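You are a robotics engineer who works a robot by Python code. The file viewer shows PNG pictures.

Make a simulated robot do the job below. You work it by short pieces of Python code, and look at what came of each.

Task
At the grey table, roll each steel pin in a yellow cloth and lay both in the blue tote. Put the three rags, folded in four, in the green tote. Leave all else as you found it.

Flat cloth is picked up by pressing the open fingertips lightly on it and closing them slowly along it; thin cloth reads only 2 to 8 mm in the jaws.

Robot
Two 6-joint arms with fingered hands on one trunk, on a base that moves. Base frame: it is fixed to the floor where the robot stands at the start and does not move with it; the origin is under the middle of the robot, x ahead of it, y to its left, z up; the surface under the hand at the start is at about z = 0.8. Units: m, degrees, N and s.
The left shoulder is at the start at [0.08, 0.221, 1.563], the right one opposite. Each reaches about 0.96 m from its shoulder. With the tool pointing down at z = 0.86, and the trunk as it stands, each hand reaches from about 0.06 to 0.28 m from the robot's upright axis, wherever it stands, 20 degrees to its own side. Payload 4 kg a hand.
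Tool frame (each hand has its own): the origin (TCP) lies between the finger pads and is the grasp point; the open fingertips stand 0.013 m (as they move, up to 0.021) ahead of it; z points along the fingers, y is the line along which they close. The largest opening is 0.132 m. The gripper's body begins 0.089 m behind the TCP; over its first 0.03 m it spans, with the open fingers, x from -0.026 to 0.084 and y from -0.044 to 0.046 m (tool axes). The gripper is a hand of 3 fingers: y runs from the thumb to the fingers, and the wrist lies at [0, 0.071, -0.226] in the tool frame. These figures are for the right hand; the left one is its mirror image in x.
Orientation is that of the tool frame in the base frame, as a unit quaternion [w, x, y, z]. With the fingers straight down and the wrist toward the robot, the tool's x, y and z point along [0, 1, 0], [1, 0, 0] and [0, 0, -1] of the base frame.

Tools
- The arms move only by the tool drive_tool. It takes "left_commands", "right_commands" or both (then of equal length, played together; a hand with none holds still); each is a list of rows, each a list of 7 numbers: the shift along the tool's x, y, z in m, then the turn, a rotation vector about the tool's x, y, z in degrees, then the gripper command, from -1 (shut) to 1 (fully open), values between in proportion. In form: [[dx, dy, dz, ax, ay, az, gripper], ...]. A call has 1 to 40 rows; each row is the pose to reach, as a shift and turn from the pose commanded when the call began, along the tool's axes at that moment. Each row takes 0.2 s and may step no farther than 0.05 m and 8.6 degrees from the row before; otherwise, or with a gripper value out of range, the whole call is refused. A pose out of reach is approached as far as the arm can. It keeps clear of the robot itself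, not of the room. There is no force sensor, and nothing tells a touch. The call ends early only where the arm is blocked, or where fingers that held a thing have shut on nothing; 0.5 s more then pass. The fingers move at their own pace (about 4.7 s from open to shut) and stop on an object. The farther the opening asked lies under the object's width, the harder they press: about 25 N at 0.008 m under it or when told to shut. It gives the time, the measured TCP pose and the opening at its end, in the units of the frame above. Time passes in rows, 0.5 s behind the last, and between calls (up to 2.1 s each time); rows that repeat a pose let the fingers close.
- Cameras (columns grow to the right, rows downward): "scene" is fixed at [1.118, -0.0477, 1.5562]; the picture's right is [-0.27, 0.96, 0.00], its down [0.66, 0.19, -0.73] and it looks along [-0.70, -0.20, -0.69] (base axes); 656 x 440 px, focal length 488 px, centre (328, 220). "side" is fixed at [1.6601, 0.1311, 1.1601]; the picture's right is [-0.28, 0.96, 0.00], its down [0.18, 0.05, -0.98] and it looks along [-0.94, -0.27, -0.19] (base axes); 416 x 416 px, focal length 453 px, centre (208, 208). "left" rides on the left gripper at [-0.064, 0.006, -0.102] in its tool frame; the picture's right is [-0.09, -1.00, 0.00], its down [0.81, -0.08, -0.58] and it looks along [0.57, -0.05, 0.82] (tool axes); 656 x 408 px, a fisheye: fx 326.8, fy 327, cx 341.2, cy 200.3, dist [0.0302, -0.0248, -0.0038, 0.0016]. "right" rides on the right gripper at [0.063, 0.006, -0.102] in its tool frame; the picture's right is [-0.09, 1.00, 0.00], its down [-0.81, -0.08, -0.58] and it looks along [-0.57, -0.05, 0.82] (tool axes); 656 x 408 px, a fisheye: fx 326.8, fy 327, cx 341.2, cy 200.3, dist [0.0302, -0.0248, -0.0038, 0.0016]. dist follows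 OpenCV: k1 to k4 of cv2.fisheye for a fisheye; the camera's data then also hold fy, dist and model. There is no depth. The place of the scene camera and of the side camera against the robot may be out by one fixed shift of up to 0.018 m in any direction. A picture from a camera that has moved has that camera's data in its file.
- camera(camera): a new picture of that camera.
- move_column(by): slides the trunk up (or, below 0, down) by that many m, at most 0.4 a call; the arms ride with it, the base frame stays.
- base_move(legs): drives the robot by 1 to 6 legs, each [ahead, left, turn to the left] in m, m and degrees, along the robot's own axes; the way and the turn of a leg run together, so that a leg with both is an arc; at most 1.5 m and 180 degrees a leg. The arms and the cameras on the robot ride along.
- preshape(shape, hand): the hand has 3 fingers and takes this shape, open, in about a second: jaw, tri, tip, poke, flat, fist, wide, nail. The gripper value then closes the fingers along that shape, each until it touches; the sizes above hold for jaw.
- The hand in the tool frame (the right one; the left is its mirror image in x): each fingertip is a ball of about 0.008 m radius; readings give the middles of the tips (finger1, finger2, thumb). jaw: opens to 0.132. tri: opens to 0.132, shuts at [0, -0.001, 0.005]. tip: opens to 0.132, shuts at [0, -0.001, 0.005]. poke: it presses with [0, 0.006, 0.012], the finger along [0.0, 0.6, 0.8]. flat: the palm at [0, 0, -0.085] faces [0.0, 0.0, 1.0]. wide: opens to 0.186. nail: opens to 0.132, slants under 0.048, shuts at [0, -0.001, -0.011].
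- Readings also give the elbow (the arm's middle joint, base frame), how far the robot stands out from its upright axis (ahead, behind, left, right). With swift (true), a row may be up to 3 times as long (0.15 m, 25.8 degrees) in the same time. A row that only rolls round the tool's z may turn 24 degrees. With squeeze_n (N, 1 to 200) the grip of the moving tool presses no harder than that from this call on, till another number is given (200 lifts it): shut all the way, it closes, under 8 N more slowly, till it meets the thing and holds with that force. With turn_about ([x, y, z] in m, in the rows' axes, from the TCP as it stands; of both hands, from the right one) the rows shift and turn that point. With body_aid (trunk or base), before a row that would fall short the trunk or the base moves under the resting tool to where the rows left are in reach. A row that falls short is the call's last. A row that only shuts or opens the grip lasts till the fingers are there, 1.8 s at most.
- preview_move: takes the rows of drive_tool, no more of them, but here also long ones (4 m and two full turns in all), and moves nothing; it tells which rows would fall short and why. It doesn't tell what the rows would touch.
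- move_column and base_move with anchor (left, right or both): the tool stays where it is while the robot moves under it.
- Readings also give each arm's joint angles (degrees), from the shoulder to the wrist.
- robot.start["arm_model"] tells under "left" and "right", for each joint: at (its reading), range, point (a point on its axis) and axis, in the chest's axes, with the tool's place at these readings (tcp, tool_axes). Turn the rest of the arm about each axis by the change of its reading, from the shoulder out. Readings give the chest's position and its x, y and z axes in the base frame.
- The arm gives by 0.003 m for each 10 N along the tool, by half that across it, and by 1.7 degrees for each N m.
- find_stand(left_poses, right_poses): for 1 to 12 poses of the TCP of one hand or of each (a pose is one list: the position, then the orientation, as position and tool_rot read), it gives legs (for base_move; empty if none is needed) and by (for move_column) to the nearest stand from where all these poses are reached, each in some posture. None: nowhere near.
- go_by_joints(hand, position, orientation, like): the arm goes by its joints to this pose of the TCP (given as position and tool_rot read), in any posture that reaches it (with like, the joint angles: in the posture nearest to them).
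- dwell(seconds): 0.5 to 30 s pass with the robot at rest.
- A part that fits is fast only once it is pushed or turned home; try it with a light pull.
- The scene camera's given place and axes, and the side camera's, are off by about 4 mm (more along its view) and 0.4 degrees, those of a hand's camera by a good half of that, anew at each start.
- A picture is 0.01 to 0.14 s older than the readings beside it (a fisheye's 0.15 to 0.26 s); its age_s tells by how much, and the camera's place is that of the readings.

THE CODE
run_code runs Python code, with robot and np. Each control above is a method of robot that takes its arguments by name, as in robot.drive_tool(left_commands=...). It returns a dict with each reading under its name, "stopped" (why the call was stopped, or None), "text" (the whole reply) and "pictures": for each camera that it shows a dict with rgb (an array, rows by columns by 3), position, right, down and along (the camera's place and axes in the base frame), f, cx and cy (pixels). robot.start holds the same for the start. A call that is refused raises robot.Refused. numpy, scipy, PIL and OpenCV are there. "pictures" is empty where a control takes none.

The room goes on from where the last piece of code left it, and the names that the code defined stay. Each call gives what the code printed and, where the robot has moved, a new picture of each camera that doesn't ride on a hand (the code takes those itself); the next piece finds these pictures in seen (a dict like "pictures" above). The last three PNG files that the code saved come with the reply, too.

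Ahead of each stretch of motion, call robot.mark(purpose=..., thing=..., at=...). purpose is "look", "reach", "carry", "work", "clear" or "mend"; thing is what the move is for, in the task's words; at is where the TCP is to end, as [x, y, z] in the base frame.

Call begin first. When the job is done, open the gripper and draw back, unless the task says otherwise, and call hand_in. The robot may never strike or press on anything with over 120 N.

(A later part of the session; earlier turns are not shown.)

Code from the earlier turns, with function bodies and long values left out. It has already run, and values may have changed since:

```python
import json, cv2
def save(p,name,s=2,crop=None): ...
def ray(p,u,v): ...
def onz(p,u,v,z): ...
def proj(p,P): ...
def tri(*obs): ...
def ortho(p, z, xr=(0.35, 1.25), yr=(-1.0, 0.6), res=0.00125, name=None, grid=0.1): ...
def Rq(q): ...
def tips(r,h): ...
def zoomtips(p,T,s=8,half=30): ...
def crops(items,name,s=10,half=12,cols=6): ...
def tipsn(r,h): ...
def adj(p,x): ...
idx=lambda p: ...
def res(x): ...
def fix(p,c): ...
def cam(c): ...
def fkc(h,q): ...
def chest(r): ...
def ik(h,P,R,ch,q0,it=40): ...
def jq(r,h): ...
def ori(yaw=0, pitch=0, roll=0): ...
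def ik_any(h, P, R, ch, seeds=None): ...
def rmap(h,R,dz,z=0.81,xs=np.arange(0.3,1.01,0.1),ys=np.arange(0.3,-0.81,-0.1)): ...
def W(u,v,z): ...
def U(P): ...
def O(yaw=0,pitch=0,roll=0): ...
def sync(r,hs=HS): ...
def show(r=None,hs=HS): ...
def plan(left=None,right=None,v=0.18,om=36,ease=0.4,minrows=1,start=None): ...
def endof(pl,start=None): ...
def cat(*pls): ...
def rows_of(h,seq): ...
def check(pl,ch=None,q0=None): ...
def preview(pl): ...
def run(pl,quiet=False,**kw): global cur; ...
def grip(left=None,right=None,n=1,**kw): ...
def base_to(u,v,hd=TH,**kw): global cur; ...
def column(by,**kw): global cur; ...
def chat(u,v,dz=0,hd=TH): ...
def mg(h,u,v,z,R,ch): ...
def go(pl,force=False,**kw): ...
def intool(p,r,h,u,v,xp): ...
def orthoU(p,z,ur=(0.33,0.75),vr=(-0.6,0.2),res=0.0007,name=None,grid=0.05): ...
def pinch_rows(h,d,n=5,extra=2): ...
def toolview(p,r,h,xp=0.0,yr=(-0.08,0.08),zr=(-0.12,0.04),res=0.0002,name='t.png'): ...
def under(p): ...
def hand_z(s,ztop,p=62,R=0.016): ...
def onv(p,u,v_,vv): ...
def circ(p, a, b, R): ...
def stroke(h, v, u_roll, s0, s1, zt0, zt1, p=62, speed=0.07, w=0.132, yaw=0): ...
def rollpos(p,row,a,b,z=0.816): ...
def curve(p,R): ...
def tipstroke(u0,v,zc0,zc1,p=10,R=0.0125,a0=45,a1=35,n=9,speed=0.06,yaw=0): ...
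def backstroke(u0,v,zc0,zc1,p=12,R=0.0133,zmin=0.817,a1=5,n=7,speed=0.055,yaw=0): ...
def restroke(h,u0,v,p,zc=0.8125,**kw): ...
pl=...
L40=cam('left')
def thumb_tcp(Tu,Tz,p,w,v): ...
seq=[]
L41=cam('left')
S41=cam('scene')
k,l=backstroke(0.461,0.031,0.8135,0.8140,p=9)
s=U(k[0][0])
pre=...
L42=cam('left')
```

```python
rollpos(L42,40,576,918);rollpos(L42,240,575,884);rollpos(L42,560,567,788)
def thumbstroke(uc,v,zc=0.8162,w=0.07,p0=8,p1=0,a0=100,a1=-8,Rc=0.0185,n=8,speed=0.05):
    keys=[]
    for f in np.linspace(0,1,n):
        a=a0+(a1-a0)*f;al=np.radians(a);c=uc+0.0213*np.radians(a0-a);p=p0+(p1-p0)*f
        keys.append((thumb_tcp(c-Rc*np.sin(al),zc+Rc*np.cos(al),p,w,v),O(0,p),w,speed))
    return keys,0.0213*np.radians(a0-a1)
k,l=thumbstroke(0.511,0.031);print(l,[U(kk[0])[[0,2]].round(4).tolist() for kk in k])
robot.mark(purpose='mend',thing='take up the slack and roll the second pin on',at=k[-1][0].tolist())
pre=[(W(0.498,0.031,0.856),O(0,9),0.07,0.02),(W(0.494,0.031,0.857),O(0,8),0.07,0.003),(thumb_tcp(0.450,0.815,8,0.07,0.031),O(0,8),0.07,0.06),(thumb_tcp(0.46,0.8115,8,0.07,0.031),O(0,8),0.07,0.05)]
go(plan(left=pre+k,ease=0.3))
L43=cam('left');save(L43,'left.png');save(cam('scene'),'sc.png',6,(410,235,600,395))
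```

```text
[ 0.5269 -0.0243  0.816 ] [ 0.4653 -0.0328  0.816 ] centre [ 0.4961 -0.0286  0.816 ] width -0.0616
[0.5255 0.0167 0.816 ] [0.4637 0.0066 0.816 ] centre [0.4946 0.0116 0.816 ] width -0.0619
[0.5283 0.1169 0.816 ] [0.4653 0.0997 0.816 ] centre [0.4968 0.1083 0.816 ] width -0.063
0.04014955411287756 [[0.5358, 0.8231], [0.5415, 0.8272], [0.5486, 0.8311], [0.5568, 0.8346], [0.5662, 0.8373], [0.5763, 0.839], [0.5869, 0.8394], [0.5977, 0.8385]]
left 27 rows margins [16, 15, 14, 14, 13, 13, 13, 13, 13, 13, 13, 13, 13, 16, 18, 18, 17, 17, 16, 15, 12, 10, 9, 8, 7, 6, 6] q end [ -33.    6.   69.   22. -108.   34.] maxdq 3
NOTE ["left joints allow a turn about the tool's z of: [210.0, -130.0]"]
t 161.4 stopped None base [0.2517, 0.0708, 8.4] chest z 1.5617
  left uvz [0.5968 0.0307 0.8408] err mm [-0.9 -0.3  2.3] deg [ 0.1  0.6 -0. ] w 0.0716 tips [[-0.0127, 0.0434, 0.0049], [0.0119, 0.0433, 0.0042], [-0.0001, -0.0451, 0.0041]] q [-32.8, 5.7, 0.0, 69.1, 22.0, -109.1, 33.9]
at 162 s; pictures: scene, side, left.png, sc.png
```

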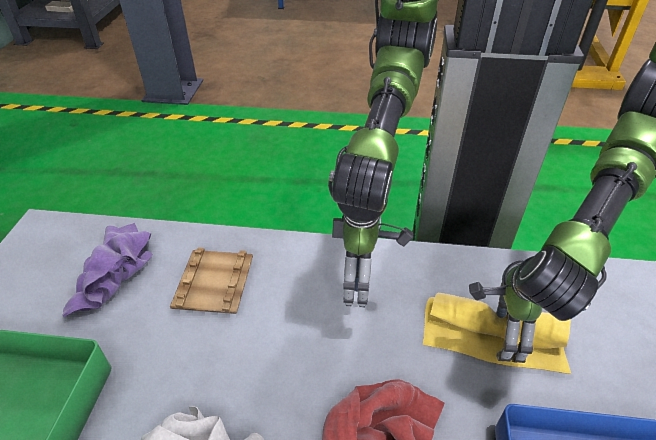

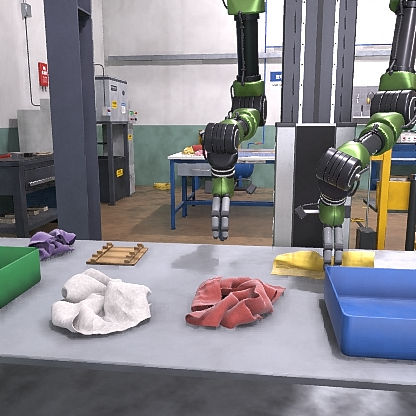

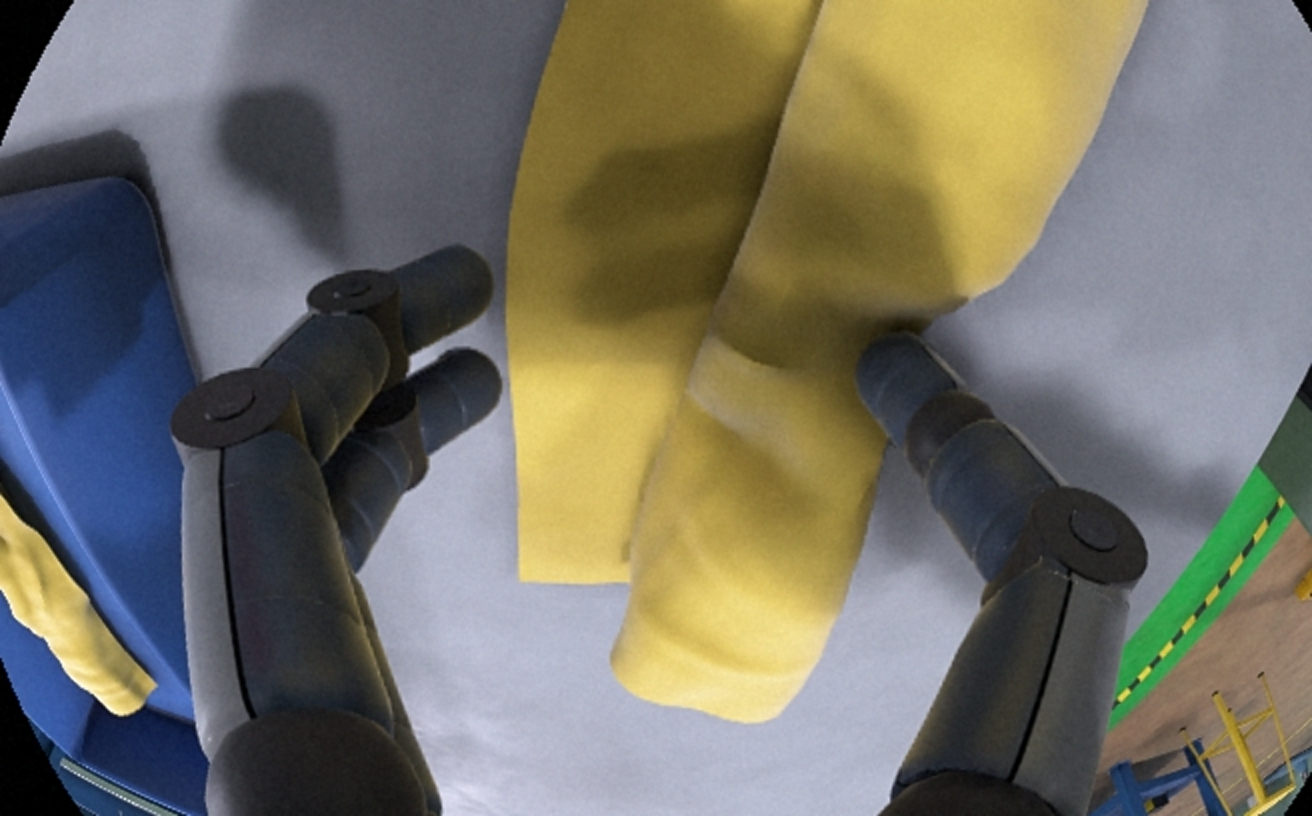

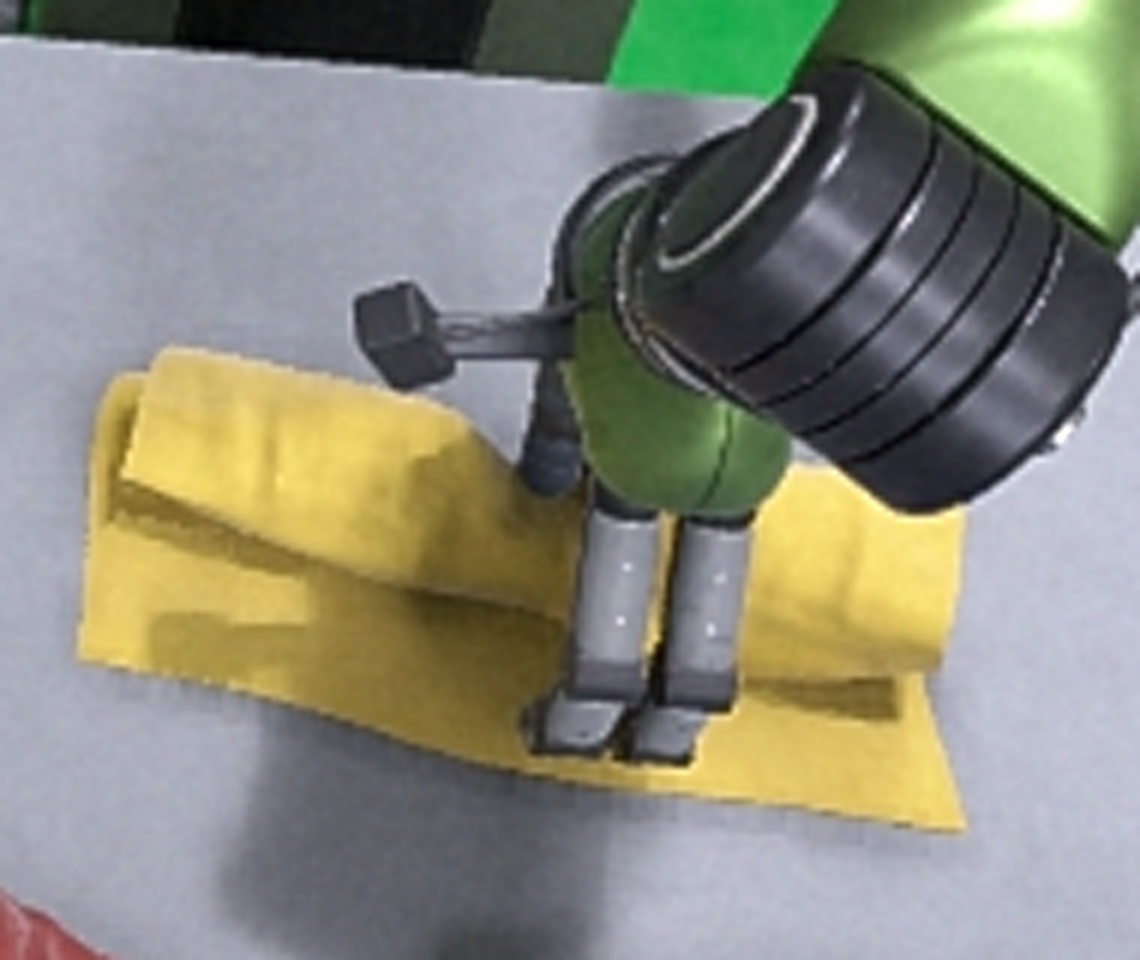

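```python
def stack(c,n=6):
    ps=[cam(c) for _ in range(n)];p=dict(ps[0]);p['rgb']=np.mean([q['rgb'].astype(float) for q in ps],0).astype(np.uint8);return p
Sx=stack('scene');Dx=stack('side')
def enh(im,g=1.6):
    im=im.astype(float);m=cv2.GaussianBlur(im,(0,0),3);return np.clip(im+(im-m)*g,0,255).astype(np.uint8)
save(enh(Sx['rgb'],0.8),'sc.png',14,(415,285,495,360));save(enh(Dx['rgb'],0.8),'side.png',14,(265,240,335,285))
rollpos(L43,40,818,1135);rollpos(L43,240,750,1040);rollpos(L43,560,632,852)
print('far edge',[U(onz(Sx,410+a/6,235+b/6,0.803)).round(3).tolist() for a,b in ((78,660),(520,775),(965,832))])
```

```text
[ 0.5748 -0.0291  0.816 ] [ 0.5053 -0.0471  0.816 ] centre [ 0.54   -0.0381  0.816 ] width -0.0695
[0.5821 0.013  0.816 ] [0.5162 0.0035 0.816 ] centre [0.5492 0.0083 0.816 ] width -0.0659
[0.6015 0.1126 0.816 ] [0.5358 0.1086 0.816 ] centre [0.5686 0.1106 0.816 ] width -0.0658
far edge [[0.612, -0.106, 0.803], [0.635, 0.019, 0.803], [0.639, 0.142, 0.803]]
at 162 s; pictures: sc.png, side.png
```

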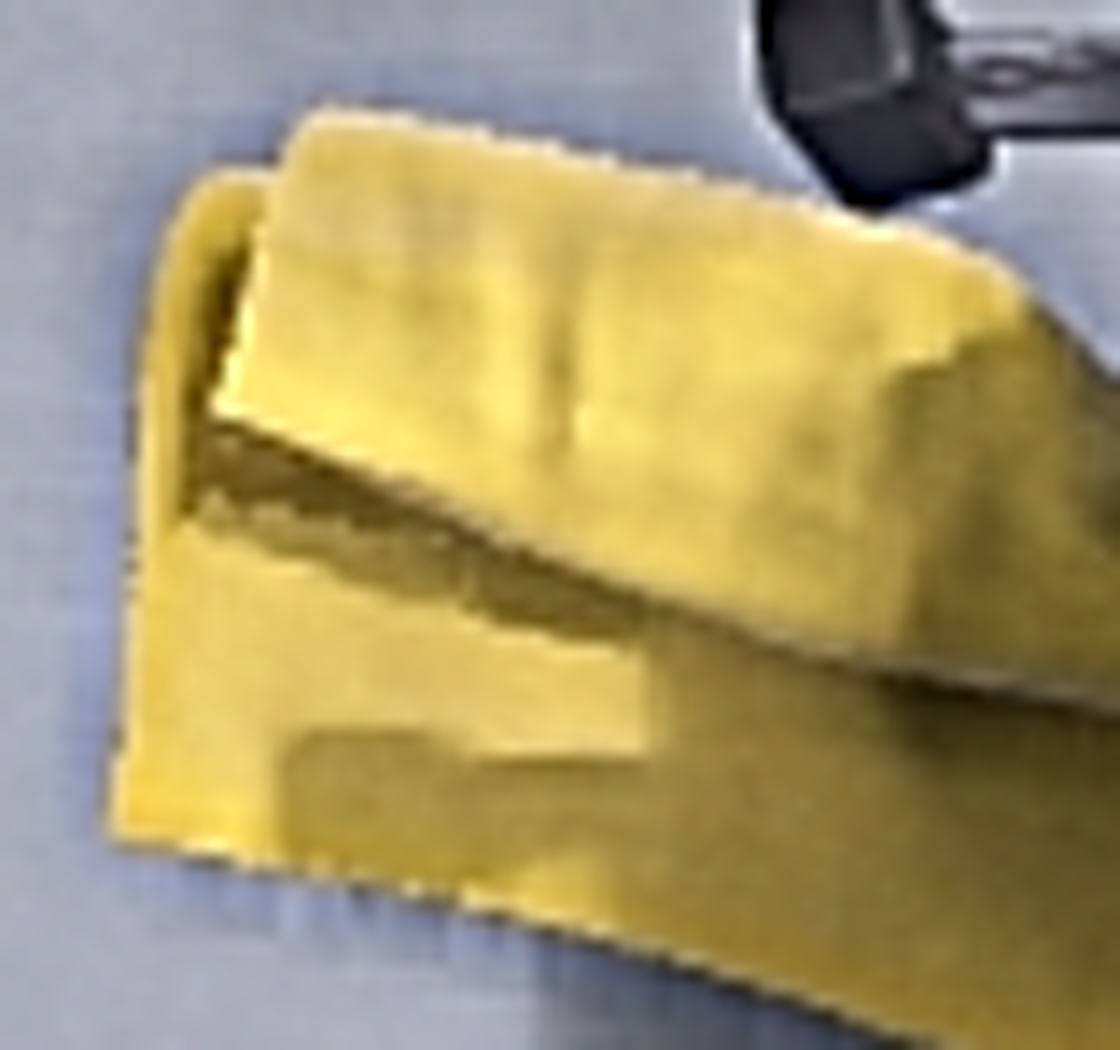

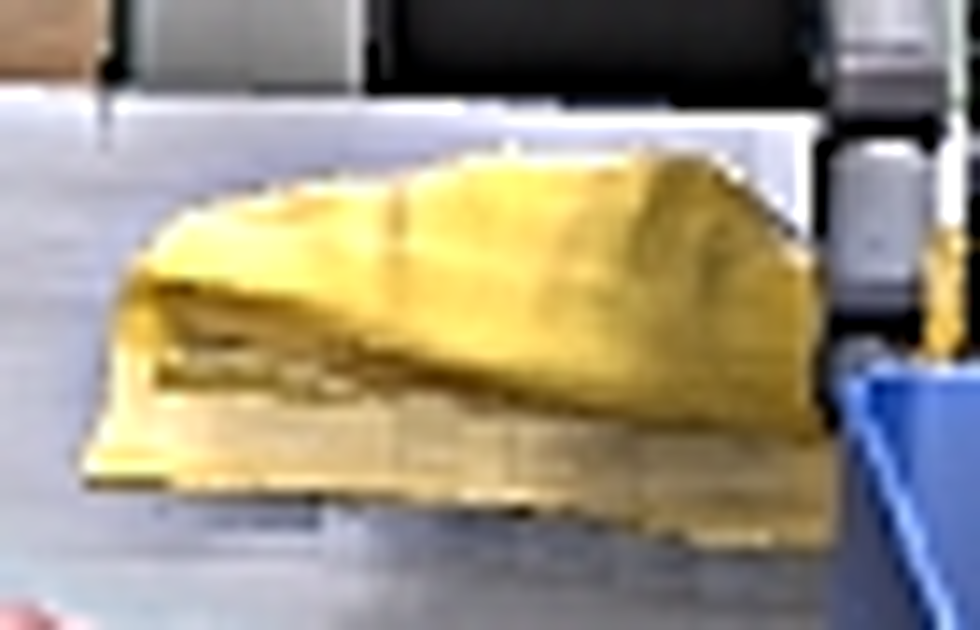

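```python
robot.mark(purpose='mend',thing='roll the second pin back to tighten its cloth',at=W(0.53,0.028,0.85).tolist())
def tt(Tu,Tz,p,w=0.07,v=0.028,yaw=-5):
    R=O(yaw,p);return (W(Tu,v,Tz)-R@np.array([0,-(w/2+0.009),0.004]),R,w)
keys=[tt(0.553,0.846,1)+(0.04,),tt(0.574,0.843,0)+(0.06,),tt(0.578,0.825,0)+(0.05,),tt(0.555,0.8225,-2,yaw=-3)+(0.05,),tt(0.525,0.8225,-4,yaw=0)+(0.05,)]
go(plan(left=keys,ease=0.3))
L44=cam('left');save(L44,'left.png');save(cam('scene'),'sc.png',6,(410,235,600,395))
```

```text
left 13 rows margins [5, 4, 3, 4, 4, 7, 8, 7, 7, 7, 7, 7, 7] q end [ -34.    6.   65.   25. -108.   35.] maxdq 4
NOTE ["left joints allow a turn about the tool's z of: [210.0, -130.0]"]
t 164.9 stopped None base [0.2517, 0.0708, 8.4] chest z 1.5616
  left uvz [0.5691 0.0276 0.8235] err mm [-0.1 -0.4  0.1] deg [-0.1  0.2 -0.1] w 0.0691 tips [[-0.0127, 0.0434, 0.0049], [0.0119, 0.0433, 0.0042], [0.0002, -0.0432, 0.0047]] q [-34.3, 5.4, 0.0, 65.4, 24.6, -107.8, 34.2]
at 165 s; pictures: scene, side, left.png, sc.png
```

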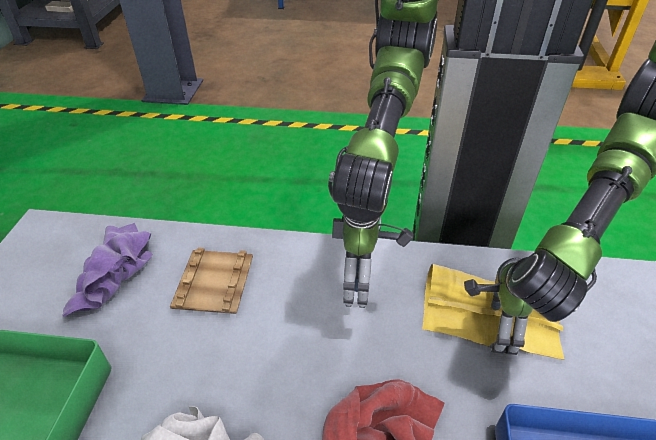

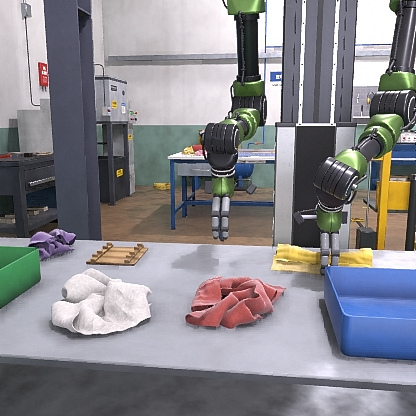

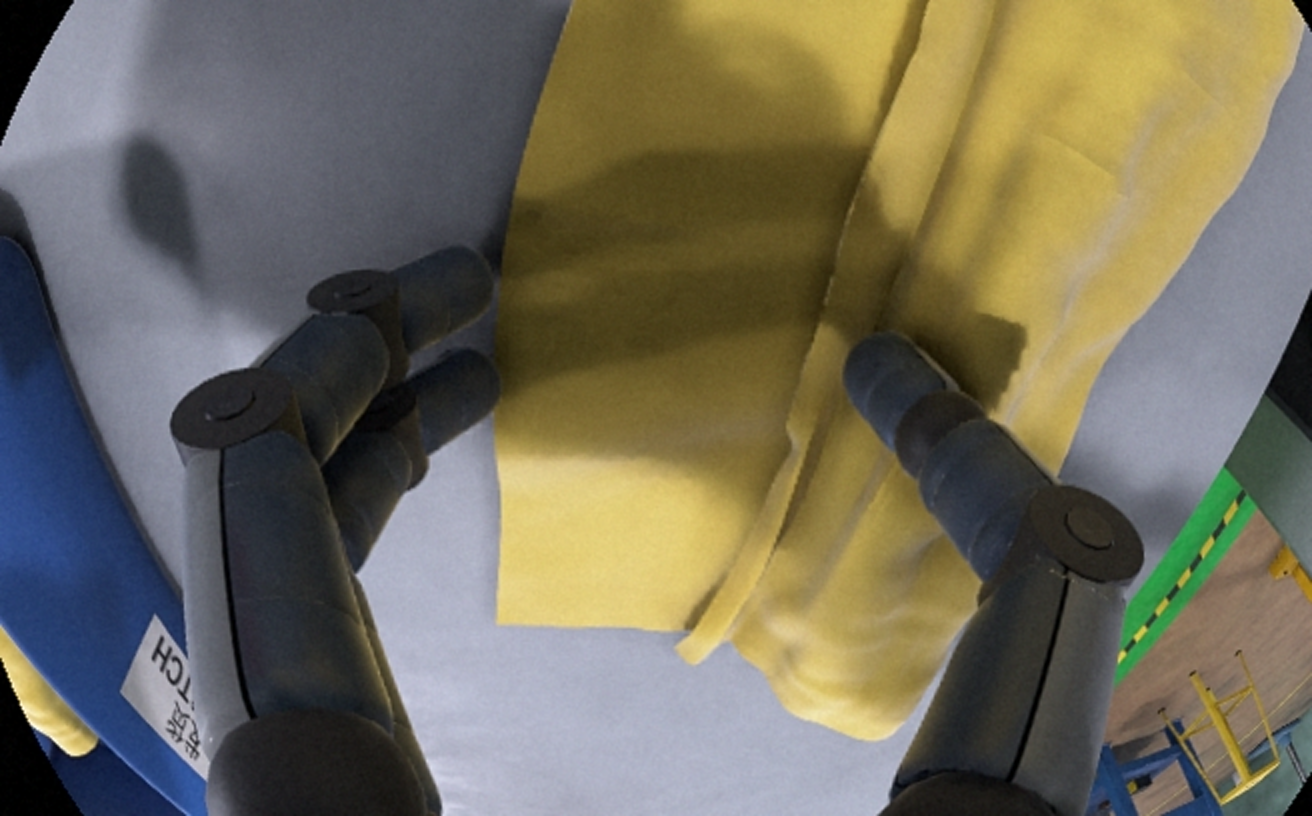

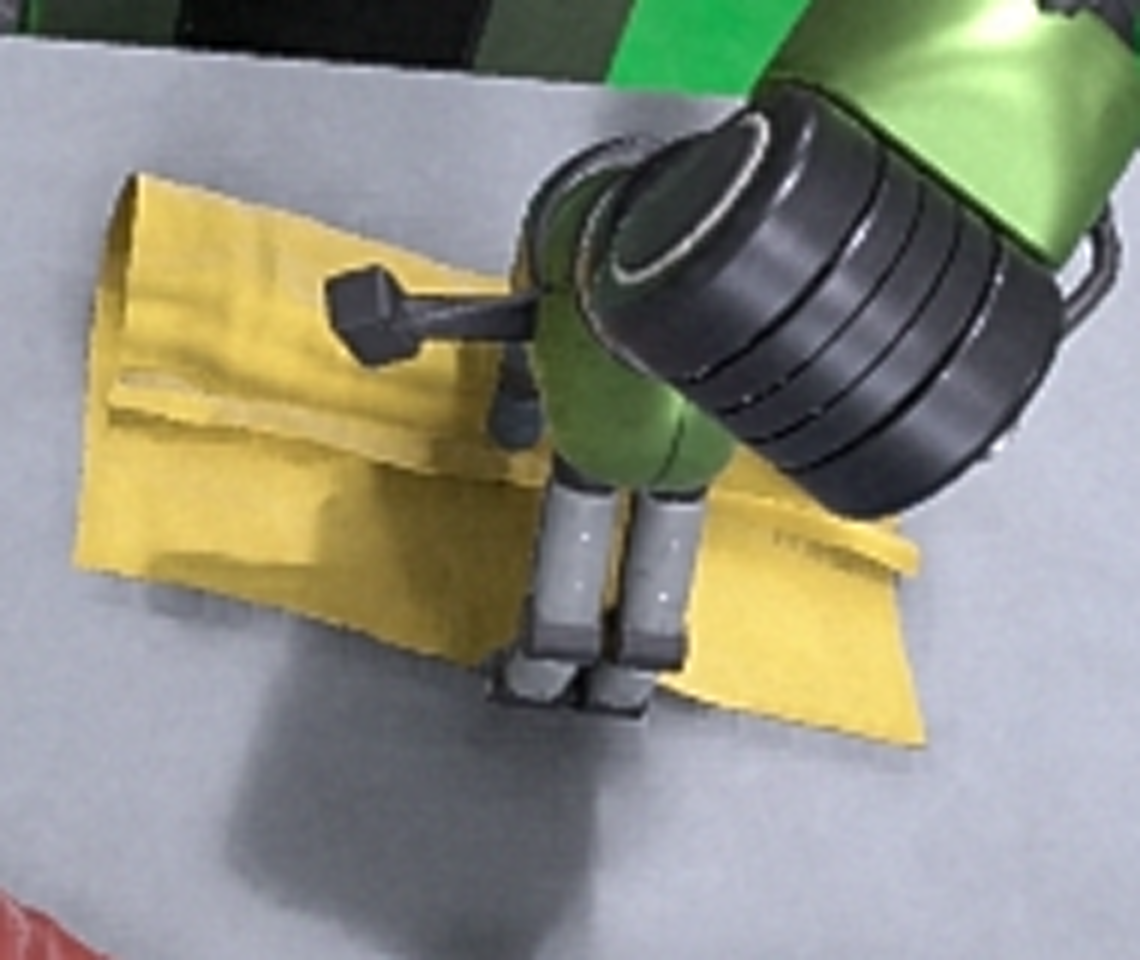

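```python
import inspect
show()
S=cam('scene'); D=cam('side'); L=cam('left'); R=cam('right')
save(S,'s.png',2); save(D,'d.png',2); save(L,'l.png',2)
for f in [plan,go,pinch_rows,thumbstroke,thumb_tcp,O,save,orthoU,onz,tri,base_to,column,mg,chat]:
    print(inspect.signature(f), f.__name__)
```

```text
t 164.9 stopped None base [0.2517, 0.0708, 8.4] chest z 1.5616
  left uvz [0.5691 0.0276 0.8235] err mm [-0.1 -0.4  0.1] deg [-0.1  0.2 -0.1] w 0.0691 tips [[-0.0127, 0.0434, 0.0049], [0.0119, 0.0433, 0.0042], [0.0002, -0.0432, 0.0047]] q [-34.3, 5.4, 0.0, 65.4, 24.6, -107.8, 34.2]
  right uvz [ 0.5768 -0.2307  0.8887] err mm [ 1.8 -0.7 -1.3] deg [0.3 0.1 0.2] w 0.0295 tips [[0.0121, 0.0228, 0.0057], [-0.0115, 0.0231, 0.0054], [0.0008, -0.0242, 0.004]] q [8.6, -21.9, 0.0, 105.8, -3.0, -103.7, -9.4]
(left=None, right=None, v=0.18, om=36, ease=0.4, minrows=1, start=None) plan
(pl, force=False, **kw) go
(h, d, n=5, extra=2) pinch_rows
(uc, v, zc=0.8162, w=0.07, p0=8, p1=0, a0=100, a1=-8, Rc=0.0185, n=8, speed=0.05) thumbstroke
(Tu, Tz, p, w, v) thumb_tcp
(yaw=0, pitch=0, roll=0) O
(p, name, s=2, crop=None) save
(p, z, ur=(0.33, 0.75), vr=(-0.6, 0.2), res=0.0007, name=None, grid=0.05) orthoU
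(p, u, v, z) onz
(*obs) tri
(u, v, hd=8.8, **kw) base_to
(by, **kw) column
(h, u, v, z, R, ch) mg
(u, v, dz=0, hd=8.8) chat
at 165 s; pictures: s.png, d.png, l.png
```

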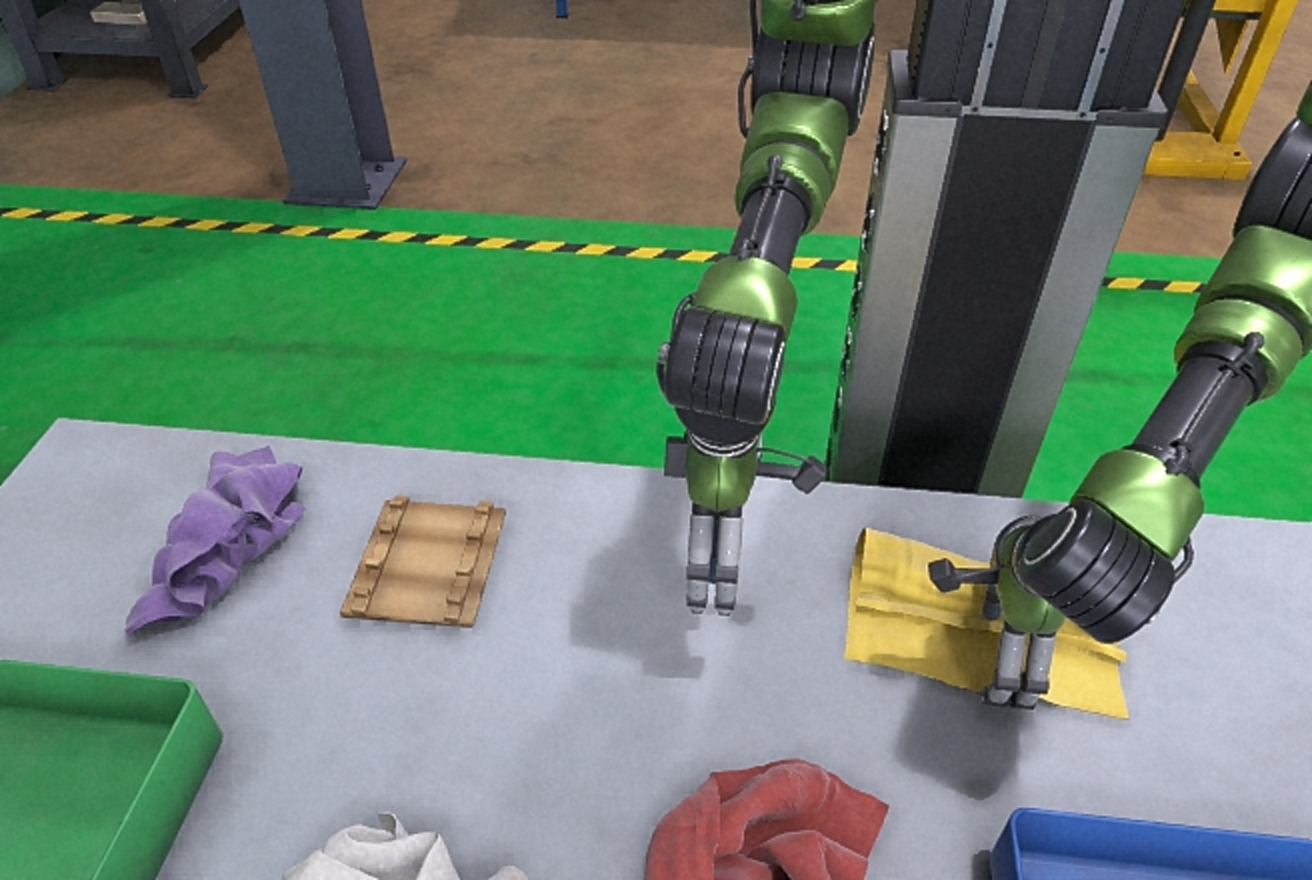

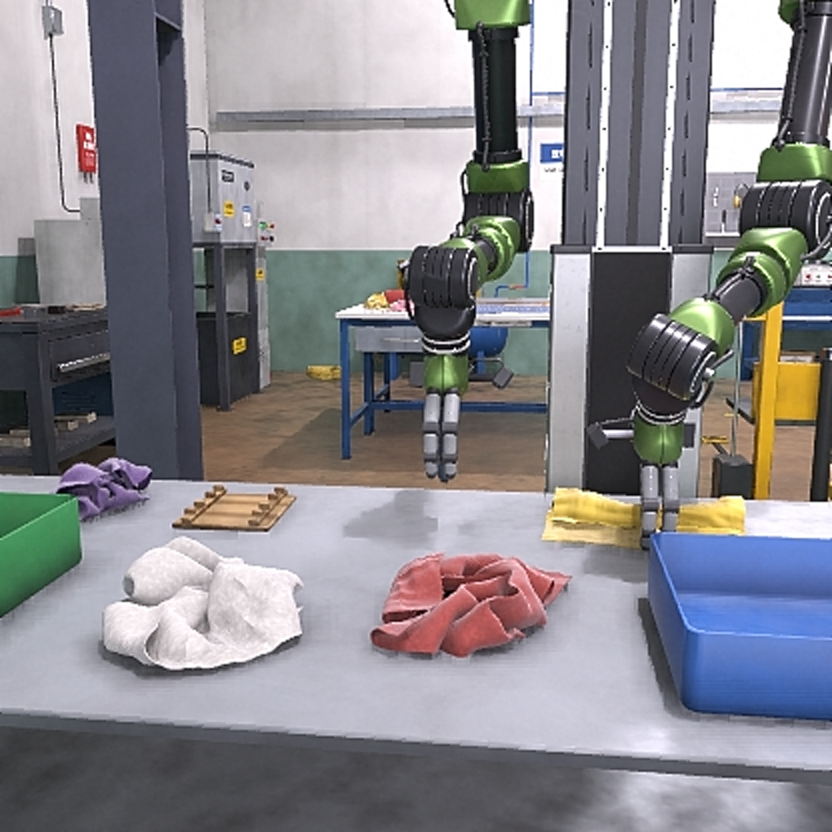

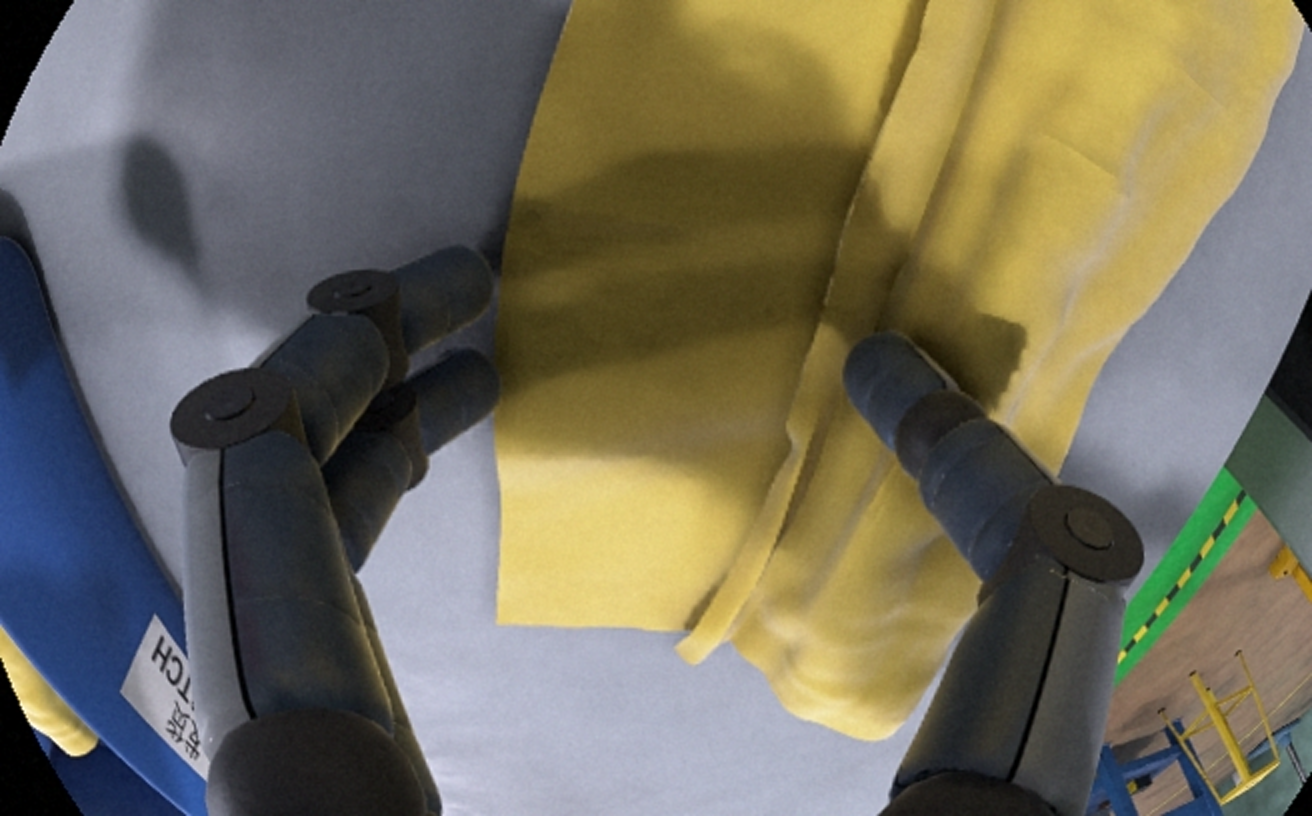

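```python
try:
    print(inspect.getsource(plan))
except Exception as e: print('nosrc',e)
import dis
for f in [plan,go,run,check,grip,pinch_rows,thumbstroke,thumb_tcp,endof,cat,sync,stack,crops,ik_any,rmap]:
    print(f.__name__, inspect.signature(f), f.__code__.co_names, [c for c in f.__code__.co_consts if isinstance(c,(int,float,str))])
orthoU(L,0.815,(0.38,0.68),(-0.15,0.2),0.0004,'o1.png')
orthoU(S,0.815,(0.38,0.68),(-0.15,0.2),0.0004,'o2.png')
save(R,'r.png',2)
```

```text
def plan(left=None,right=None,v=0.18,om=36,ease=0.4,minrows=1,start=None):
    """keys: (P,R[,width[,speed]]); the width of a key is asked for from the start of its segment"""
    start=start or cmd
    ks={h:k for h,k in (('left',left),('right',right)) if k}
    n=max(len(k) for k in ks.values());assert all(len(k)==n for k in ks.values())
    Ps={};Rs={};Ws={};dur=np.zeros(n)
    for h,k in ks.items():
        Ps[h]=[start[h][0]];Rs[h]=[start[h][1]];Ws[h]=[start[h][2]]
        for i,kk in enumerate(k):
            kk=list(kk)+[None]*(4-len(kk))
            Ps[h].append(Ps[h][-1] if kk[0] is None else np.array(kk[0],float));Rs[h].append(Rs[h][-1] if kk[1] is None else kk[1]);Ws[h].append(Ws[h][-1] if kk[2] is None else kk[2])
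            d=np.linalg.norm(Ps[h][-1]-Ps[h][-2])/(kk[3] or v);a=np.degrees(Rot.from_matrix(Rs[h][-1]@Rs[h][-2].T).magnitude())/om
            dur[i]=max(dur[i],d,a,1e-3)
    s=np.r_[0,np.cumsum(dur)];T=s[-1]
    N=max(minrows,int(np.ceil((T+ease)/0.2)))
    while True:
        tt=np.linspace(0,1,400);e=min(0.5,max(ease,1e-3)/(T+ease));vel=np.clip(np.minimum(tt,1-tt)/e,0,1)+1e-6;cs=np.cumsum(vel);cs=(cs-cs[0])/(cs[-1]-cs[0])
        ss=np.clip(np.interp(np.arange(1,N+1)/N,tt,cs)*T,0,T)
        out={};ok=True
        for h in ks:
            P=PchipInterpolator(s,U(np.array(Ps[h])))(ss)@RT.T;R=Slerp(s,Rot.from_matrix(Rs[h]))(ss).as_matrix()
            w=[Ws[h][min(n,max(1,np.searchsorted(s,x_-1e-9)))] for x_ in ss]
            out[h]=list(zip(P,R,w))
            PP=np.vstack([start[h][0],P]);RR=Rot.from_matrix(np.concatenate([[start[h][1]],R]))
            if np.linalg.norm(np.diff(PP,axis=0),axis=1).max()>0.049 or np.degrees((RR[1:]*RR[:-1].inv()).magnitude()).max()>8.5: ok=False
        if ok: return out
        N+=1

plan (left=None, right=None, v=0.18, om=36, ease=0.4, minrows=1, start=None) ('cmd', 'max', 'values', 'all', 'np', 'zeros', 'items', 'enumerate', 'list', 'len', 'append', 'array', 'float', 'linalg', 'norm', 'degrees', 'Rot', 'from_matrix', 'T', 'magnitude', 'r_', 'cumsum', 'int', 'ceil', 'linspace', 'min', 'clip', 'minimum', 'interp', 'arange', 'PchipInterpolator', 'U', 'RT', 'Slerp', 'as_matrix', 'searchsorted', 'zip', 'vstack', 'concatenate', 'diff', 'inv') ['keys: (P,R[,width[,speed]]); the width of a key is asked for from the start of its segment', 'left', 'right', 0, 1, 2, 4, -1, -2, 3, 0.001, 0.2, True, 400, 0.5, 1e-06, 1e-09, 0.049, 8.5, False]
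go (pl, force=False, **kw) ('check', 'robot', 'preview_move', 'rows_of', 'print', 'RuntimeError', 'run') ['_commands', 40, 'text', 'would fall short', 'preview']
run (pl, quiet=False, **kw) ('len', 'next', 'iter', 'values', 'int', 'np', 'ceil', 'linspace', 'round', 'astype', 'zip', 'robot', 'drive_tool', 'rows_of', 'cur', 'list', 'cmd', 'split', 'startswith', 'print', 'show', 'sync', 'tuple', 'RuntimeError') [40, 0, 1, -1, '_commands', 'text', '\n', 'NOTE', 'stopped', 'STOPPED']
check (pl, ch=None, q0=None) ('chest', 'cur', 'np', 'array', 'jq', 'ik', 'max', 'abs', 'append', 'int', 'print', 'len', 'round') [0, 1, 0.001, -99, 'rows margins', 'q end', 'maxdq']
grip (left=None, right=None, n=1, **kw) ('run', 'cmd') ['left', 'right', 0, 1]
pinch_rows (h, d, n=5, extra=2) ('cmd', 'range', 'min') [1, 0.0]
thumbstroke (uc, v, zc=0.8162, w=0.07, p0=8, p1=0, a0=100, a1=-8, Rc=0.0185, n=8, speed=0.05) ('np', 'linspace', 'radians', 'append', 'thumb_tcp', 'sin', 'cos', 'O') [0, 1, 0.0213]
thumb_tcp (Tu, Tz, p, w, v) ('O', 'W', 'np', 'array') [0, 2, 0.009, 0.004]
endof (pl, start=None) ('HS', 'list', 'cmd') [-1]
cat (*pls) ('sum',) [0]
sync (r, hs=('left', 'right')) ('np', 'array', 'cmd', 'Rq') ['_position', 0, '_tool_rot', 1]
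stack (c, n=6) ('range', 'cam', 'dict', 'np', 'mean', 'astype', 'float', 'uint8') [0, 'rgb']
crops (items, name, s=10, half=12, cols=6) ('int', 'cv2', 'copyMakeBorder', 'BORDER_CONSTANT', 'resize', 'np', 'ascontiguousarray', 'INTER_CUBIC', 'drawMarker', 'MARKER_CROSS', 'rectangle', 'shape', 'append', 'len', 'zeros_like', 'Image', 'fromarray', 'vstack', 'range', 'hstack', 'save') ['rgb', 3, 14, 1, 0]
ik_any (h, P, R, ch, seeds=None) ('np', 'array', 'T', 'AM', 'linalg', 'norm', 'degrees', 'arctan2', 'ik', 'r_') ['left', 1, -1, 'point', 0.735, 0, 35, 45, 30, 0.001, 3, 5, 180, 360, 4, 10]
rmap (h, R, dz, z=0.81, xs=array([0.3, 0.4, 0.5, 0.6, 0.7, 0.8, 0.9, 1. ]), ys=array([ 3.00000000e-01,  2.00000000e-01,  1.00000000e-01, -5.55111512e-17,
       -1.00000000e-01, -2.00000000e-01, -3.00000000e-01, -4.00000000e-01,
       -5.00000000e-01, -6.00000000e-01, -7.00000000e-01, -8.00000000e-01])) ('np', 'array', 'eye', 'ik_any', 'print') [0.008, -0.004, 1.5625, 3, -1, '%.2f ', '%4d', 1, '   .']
at 165 s; pictures: o1.png, o2.png, r.png
```

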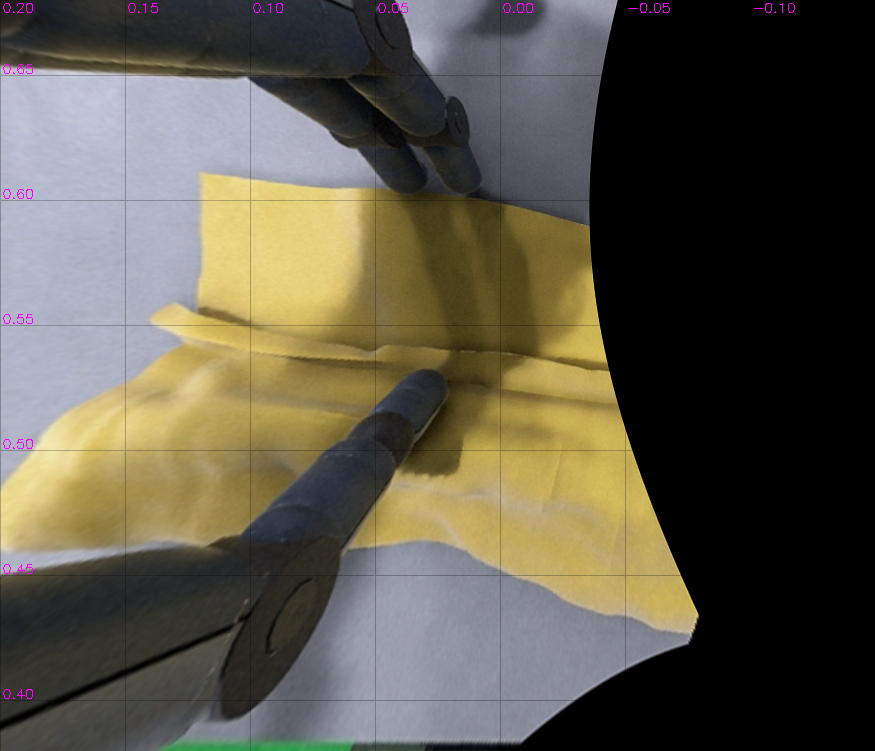

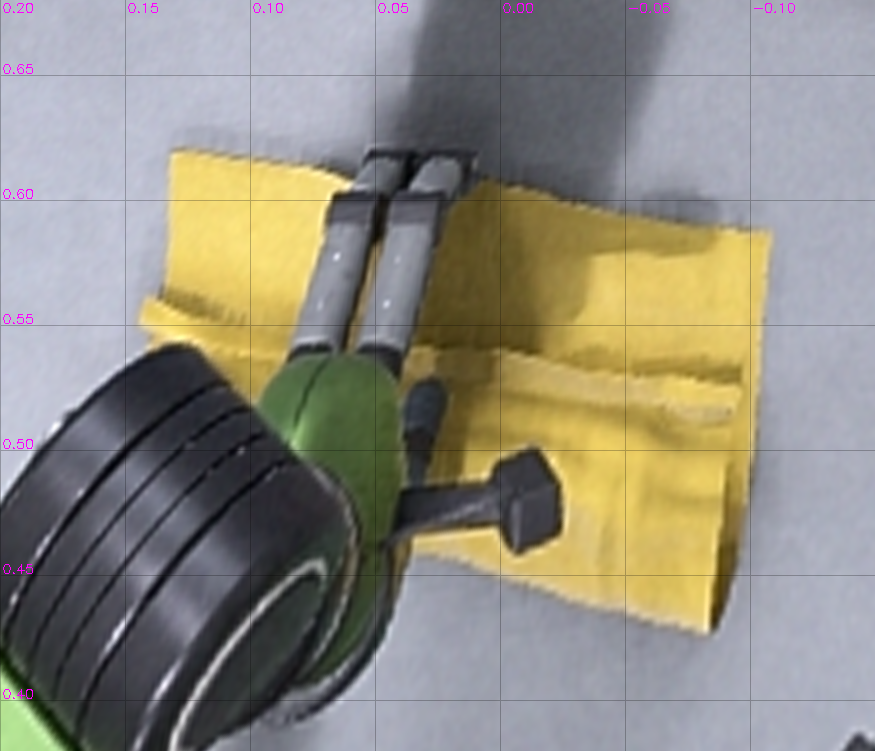

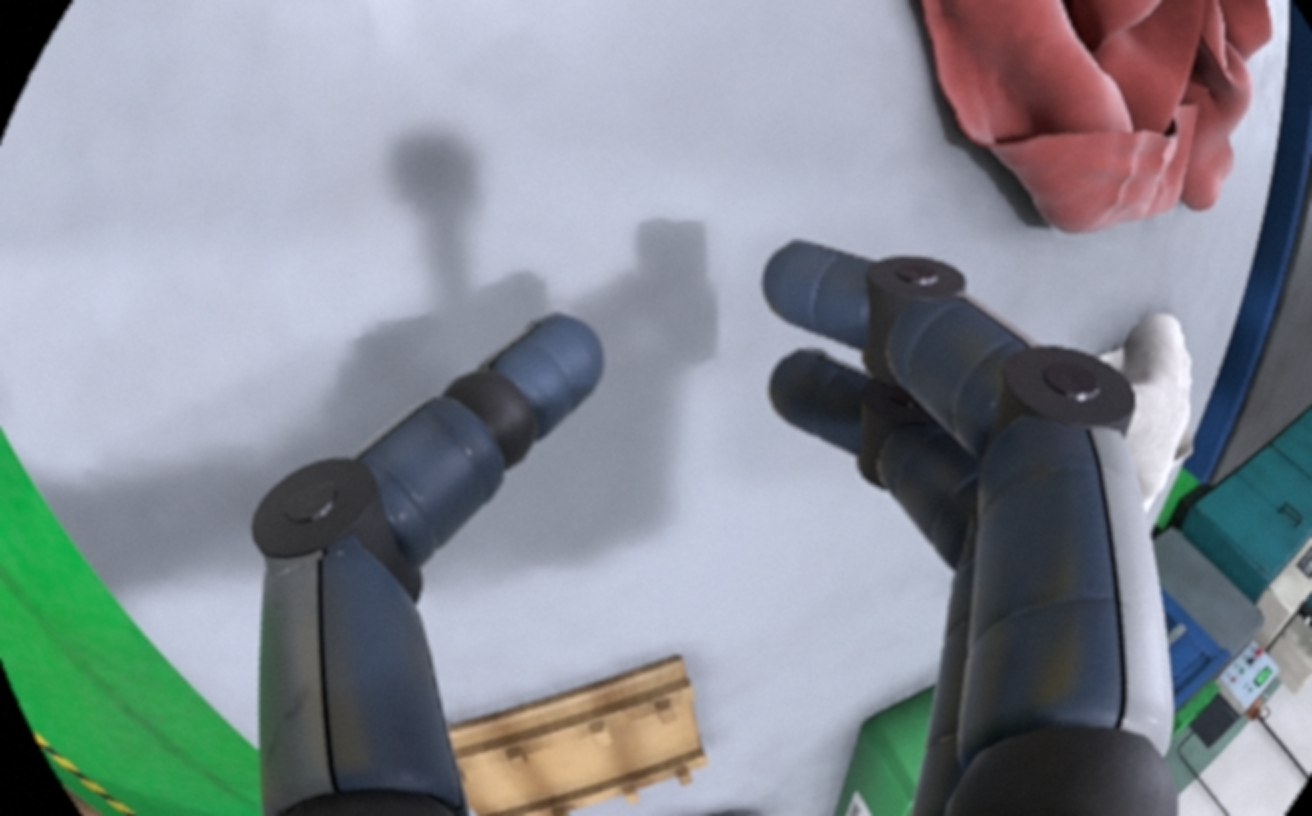

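```python
S=stack('scene',8); D=stack('side',8)
save(S,'s.png',6,(400,245,590,375)); save(D,'d.png',8,(260,230,390,290))
```

```text
at 165 s; pictures: s.png, d.png
```

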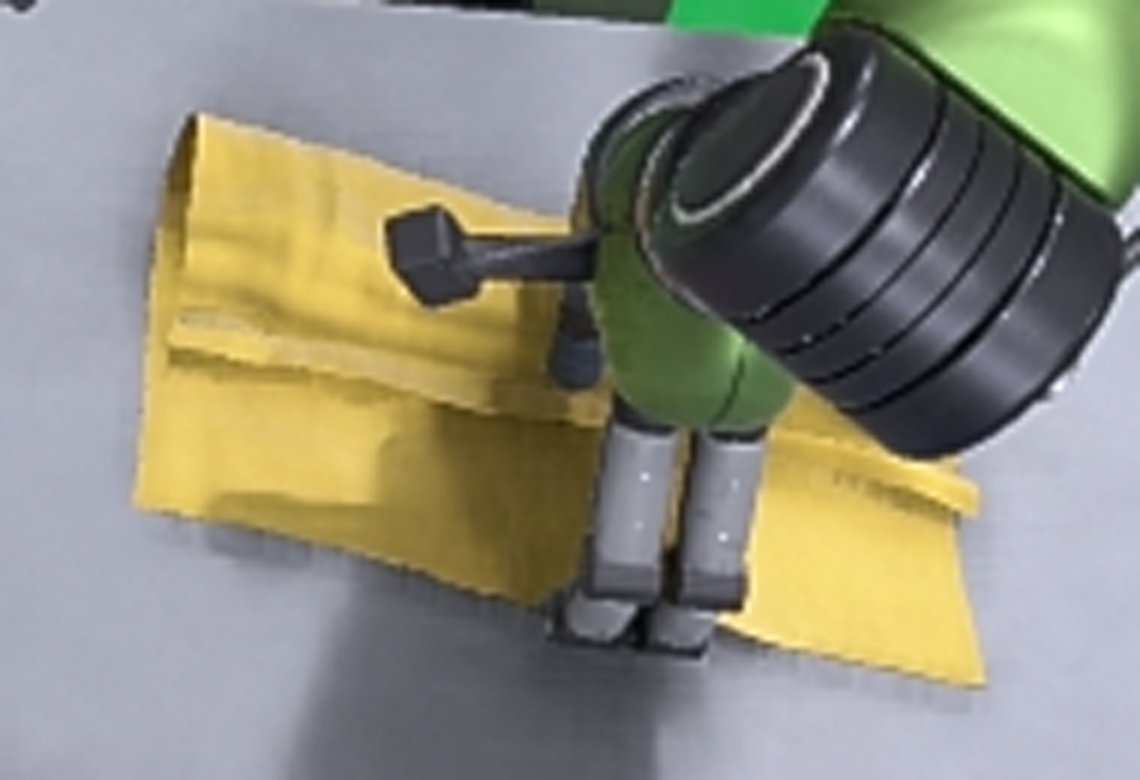

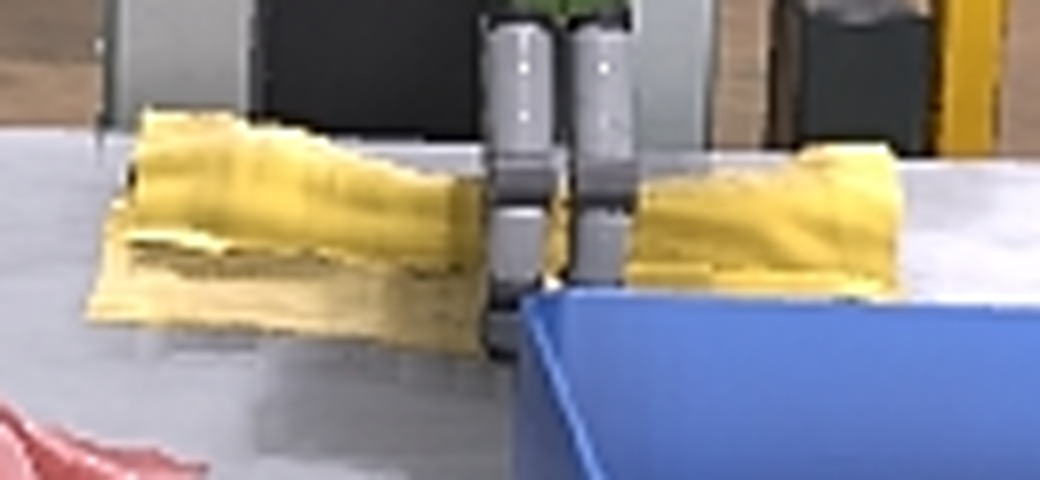

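```python
L45=stack('left',6)
im=L45['rgb'].astype(float)
g=np.log(im[...,0]+im[...,1]+1); hp=g-cv2.GaussianBlur(g,(0,0),12)
e=np.clip(128+hp*900,0,255).astype(np.uint8)
save(np.dstack([e]*3),'e.png',3,(330,0,656,408))
for px in [(1190,130),(1130,190),(1070,280),(1010,420),(900,480),(830,600),(940,620),(1140,320),(1060,460),(1250,150)]:
    print(px,[U(onz(L45,px[0]/2,px[1]/2,z)).round(4) for z in (0.815,0.828)])
print(U(L45['position']))
Sx=S;Dx=D
print('loop top right',[U(tri((S,400+200/6,245+115/6),(D,260+145/8,230+112/8))[0])],tri((S,400+200/6,245+115/6),(D,260+145/8,230+112/8))[1])
print('far right',U(tri((S,400+135/6,245+503/6),(D,260+87/8,230+320/8))[0]))
print('far left',U(onz(S,400+985/6,245+685/6,0.802)),U(onz(L45,498/2,622/2,0.802)))
print('far right',U(onz(S,400+135/6,245+503/6,0.802)))
```

```text
(1190, 130) [array([ 0.4627, -0.0355,  0.815 ]), array([ 0.4767, -0.0357,  0.828 ])]
(1130, 190) [array([ 0.4758, -0.0182,  0.815 ]), array([ 0.4883, -0.0204,  0.828 ])]
(1070, 280) [array([0.4843, 0.0046, 0.815 ]), array([ 4.958e-01, -4.000e-04,  8.280e-01])]
(1010, 420) [array([0.4855, 0.0423, 0.815 ]), array([0.4968, 0.0329, 0.828 ])]
(900, 480) [array([0.5099, 0.0613, 0.815 ]), array([0.5183, 0.0496, 0.828 ])]
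(830, 600) [array([0.5163, 0.1078, 0.815 ]), array([0.524 , 0.0906, 0.828 ])]
(940, 620) [array([0.4743, 0.1223, 0.815 ]), array([0.4869, 0.1034, 0.828 ])]
(1140, 320) [array([0.4575, 0.0117, 0.815 ]), array([0.4721, 0.0059, 0.828 ])]
(1060, 460) [array([0.4627, 0.0549, 0.815 ]), array([0.4767, 0.044 , 0.828 ])]
(1250, 150) [array([ 0.4388, -0.0372,  0.815 ]), array([ 0.4556, -0.0372,  0.828 ])]
[ 0.58071894 -0.03696798  0.92451042]
loop top right [array([ 0.44423022, -0.08627655,  0.8335    ])] [0.0001 0.0001]
far right [ 0.57704108 -0.10622961  0.8022    ]
far left [0.6108532  0.13747622 0.802     ] [0.61422674 0.13726216 0.802     ]
far right [ 0.5769223  -0.10616126  0.802     ]
at 165 s; pictures: e.png
```

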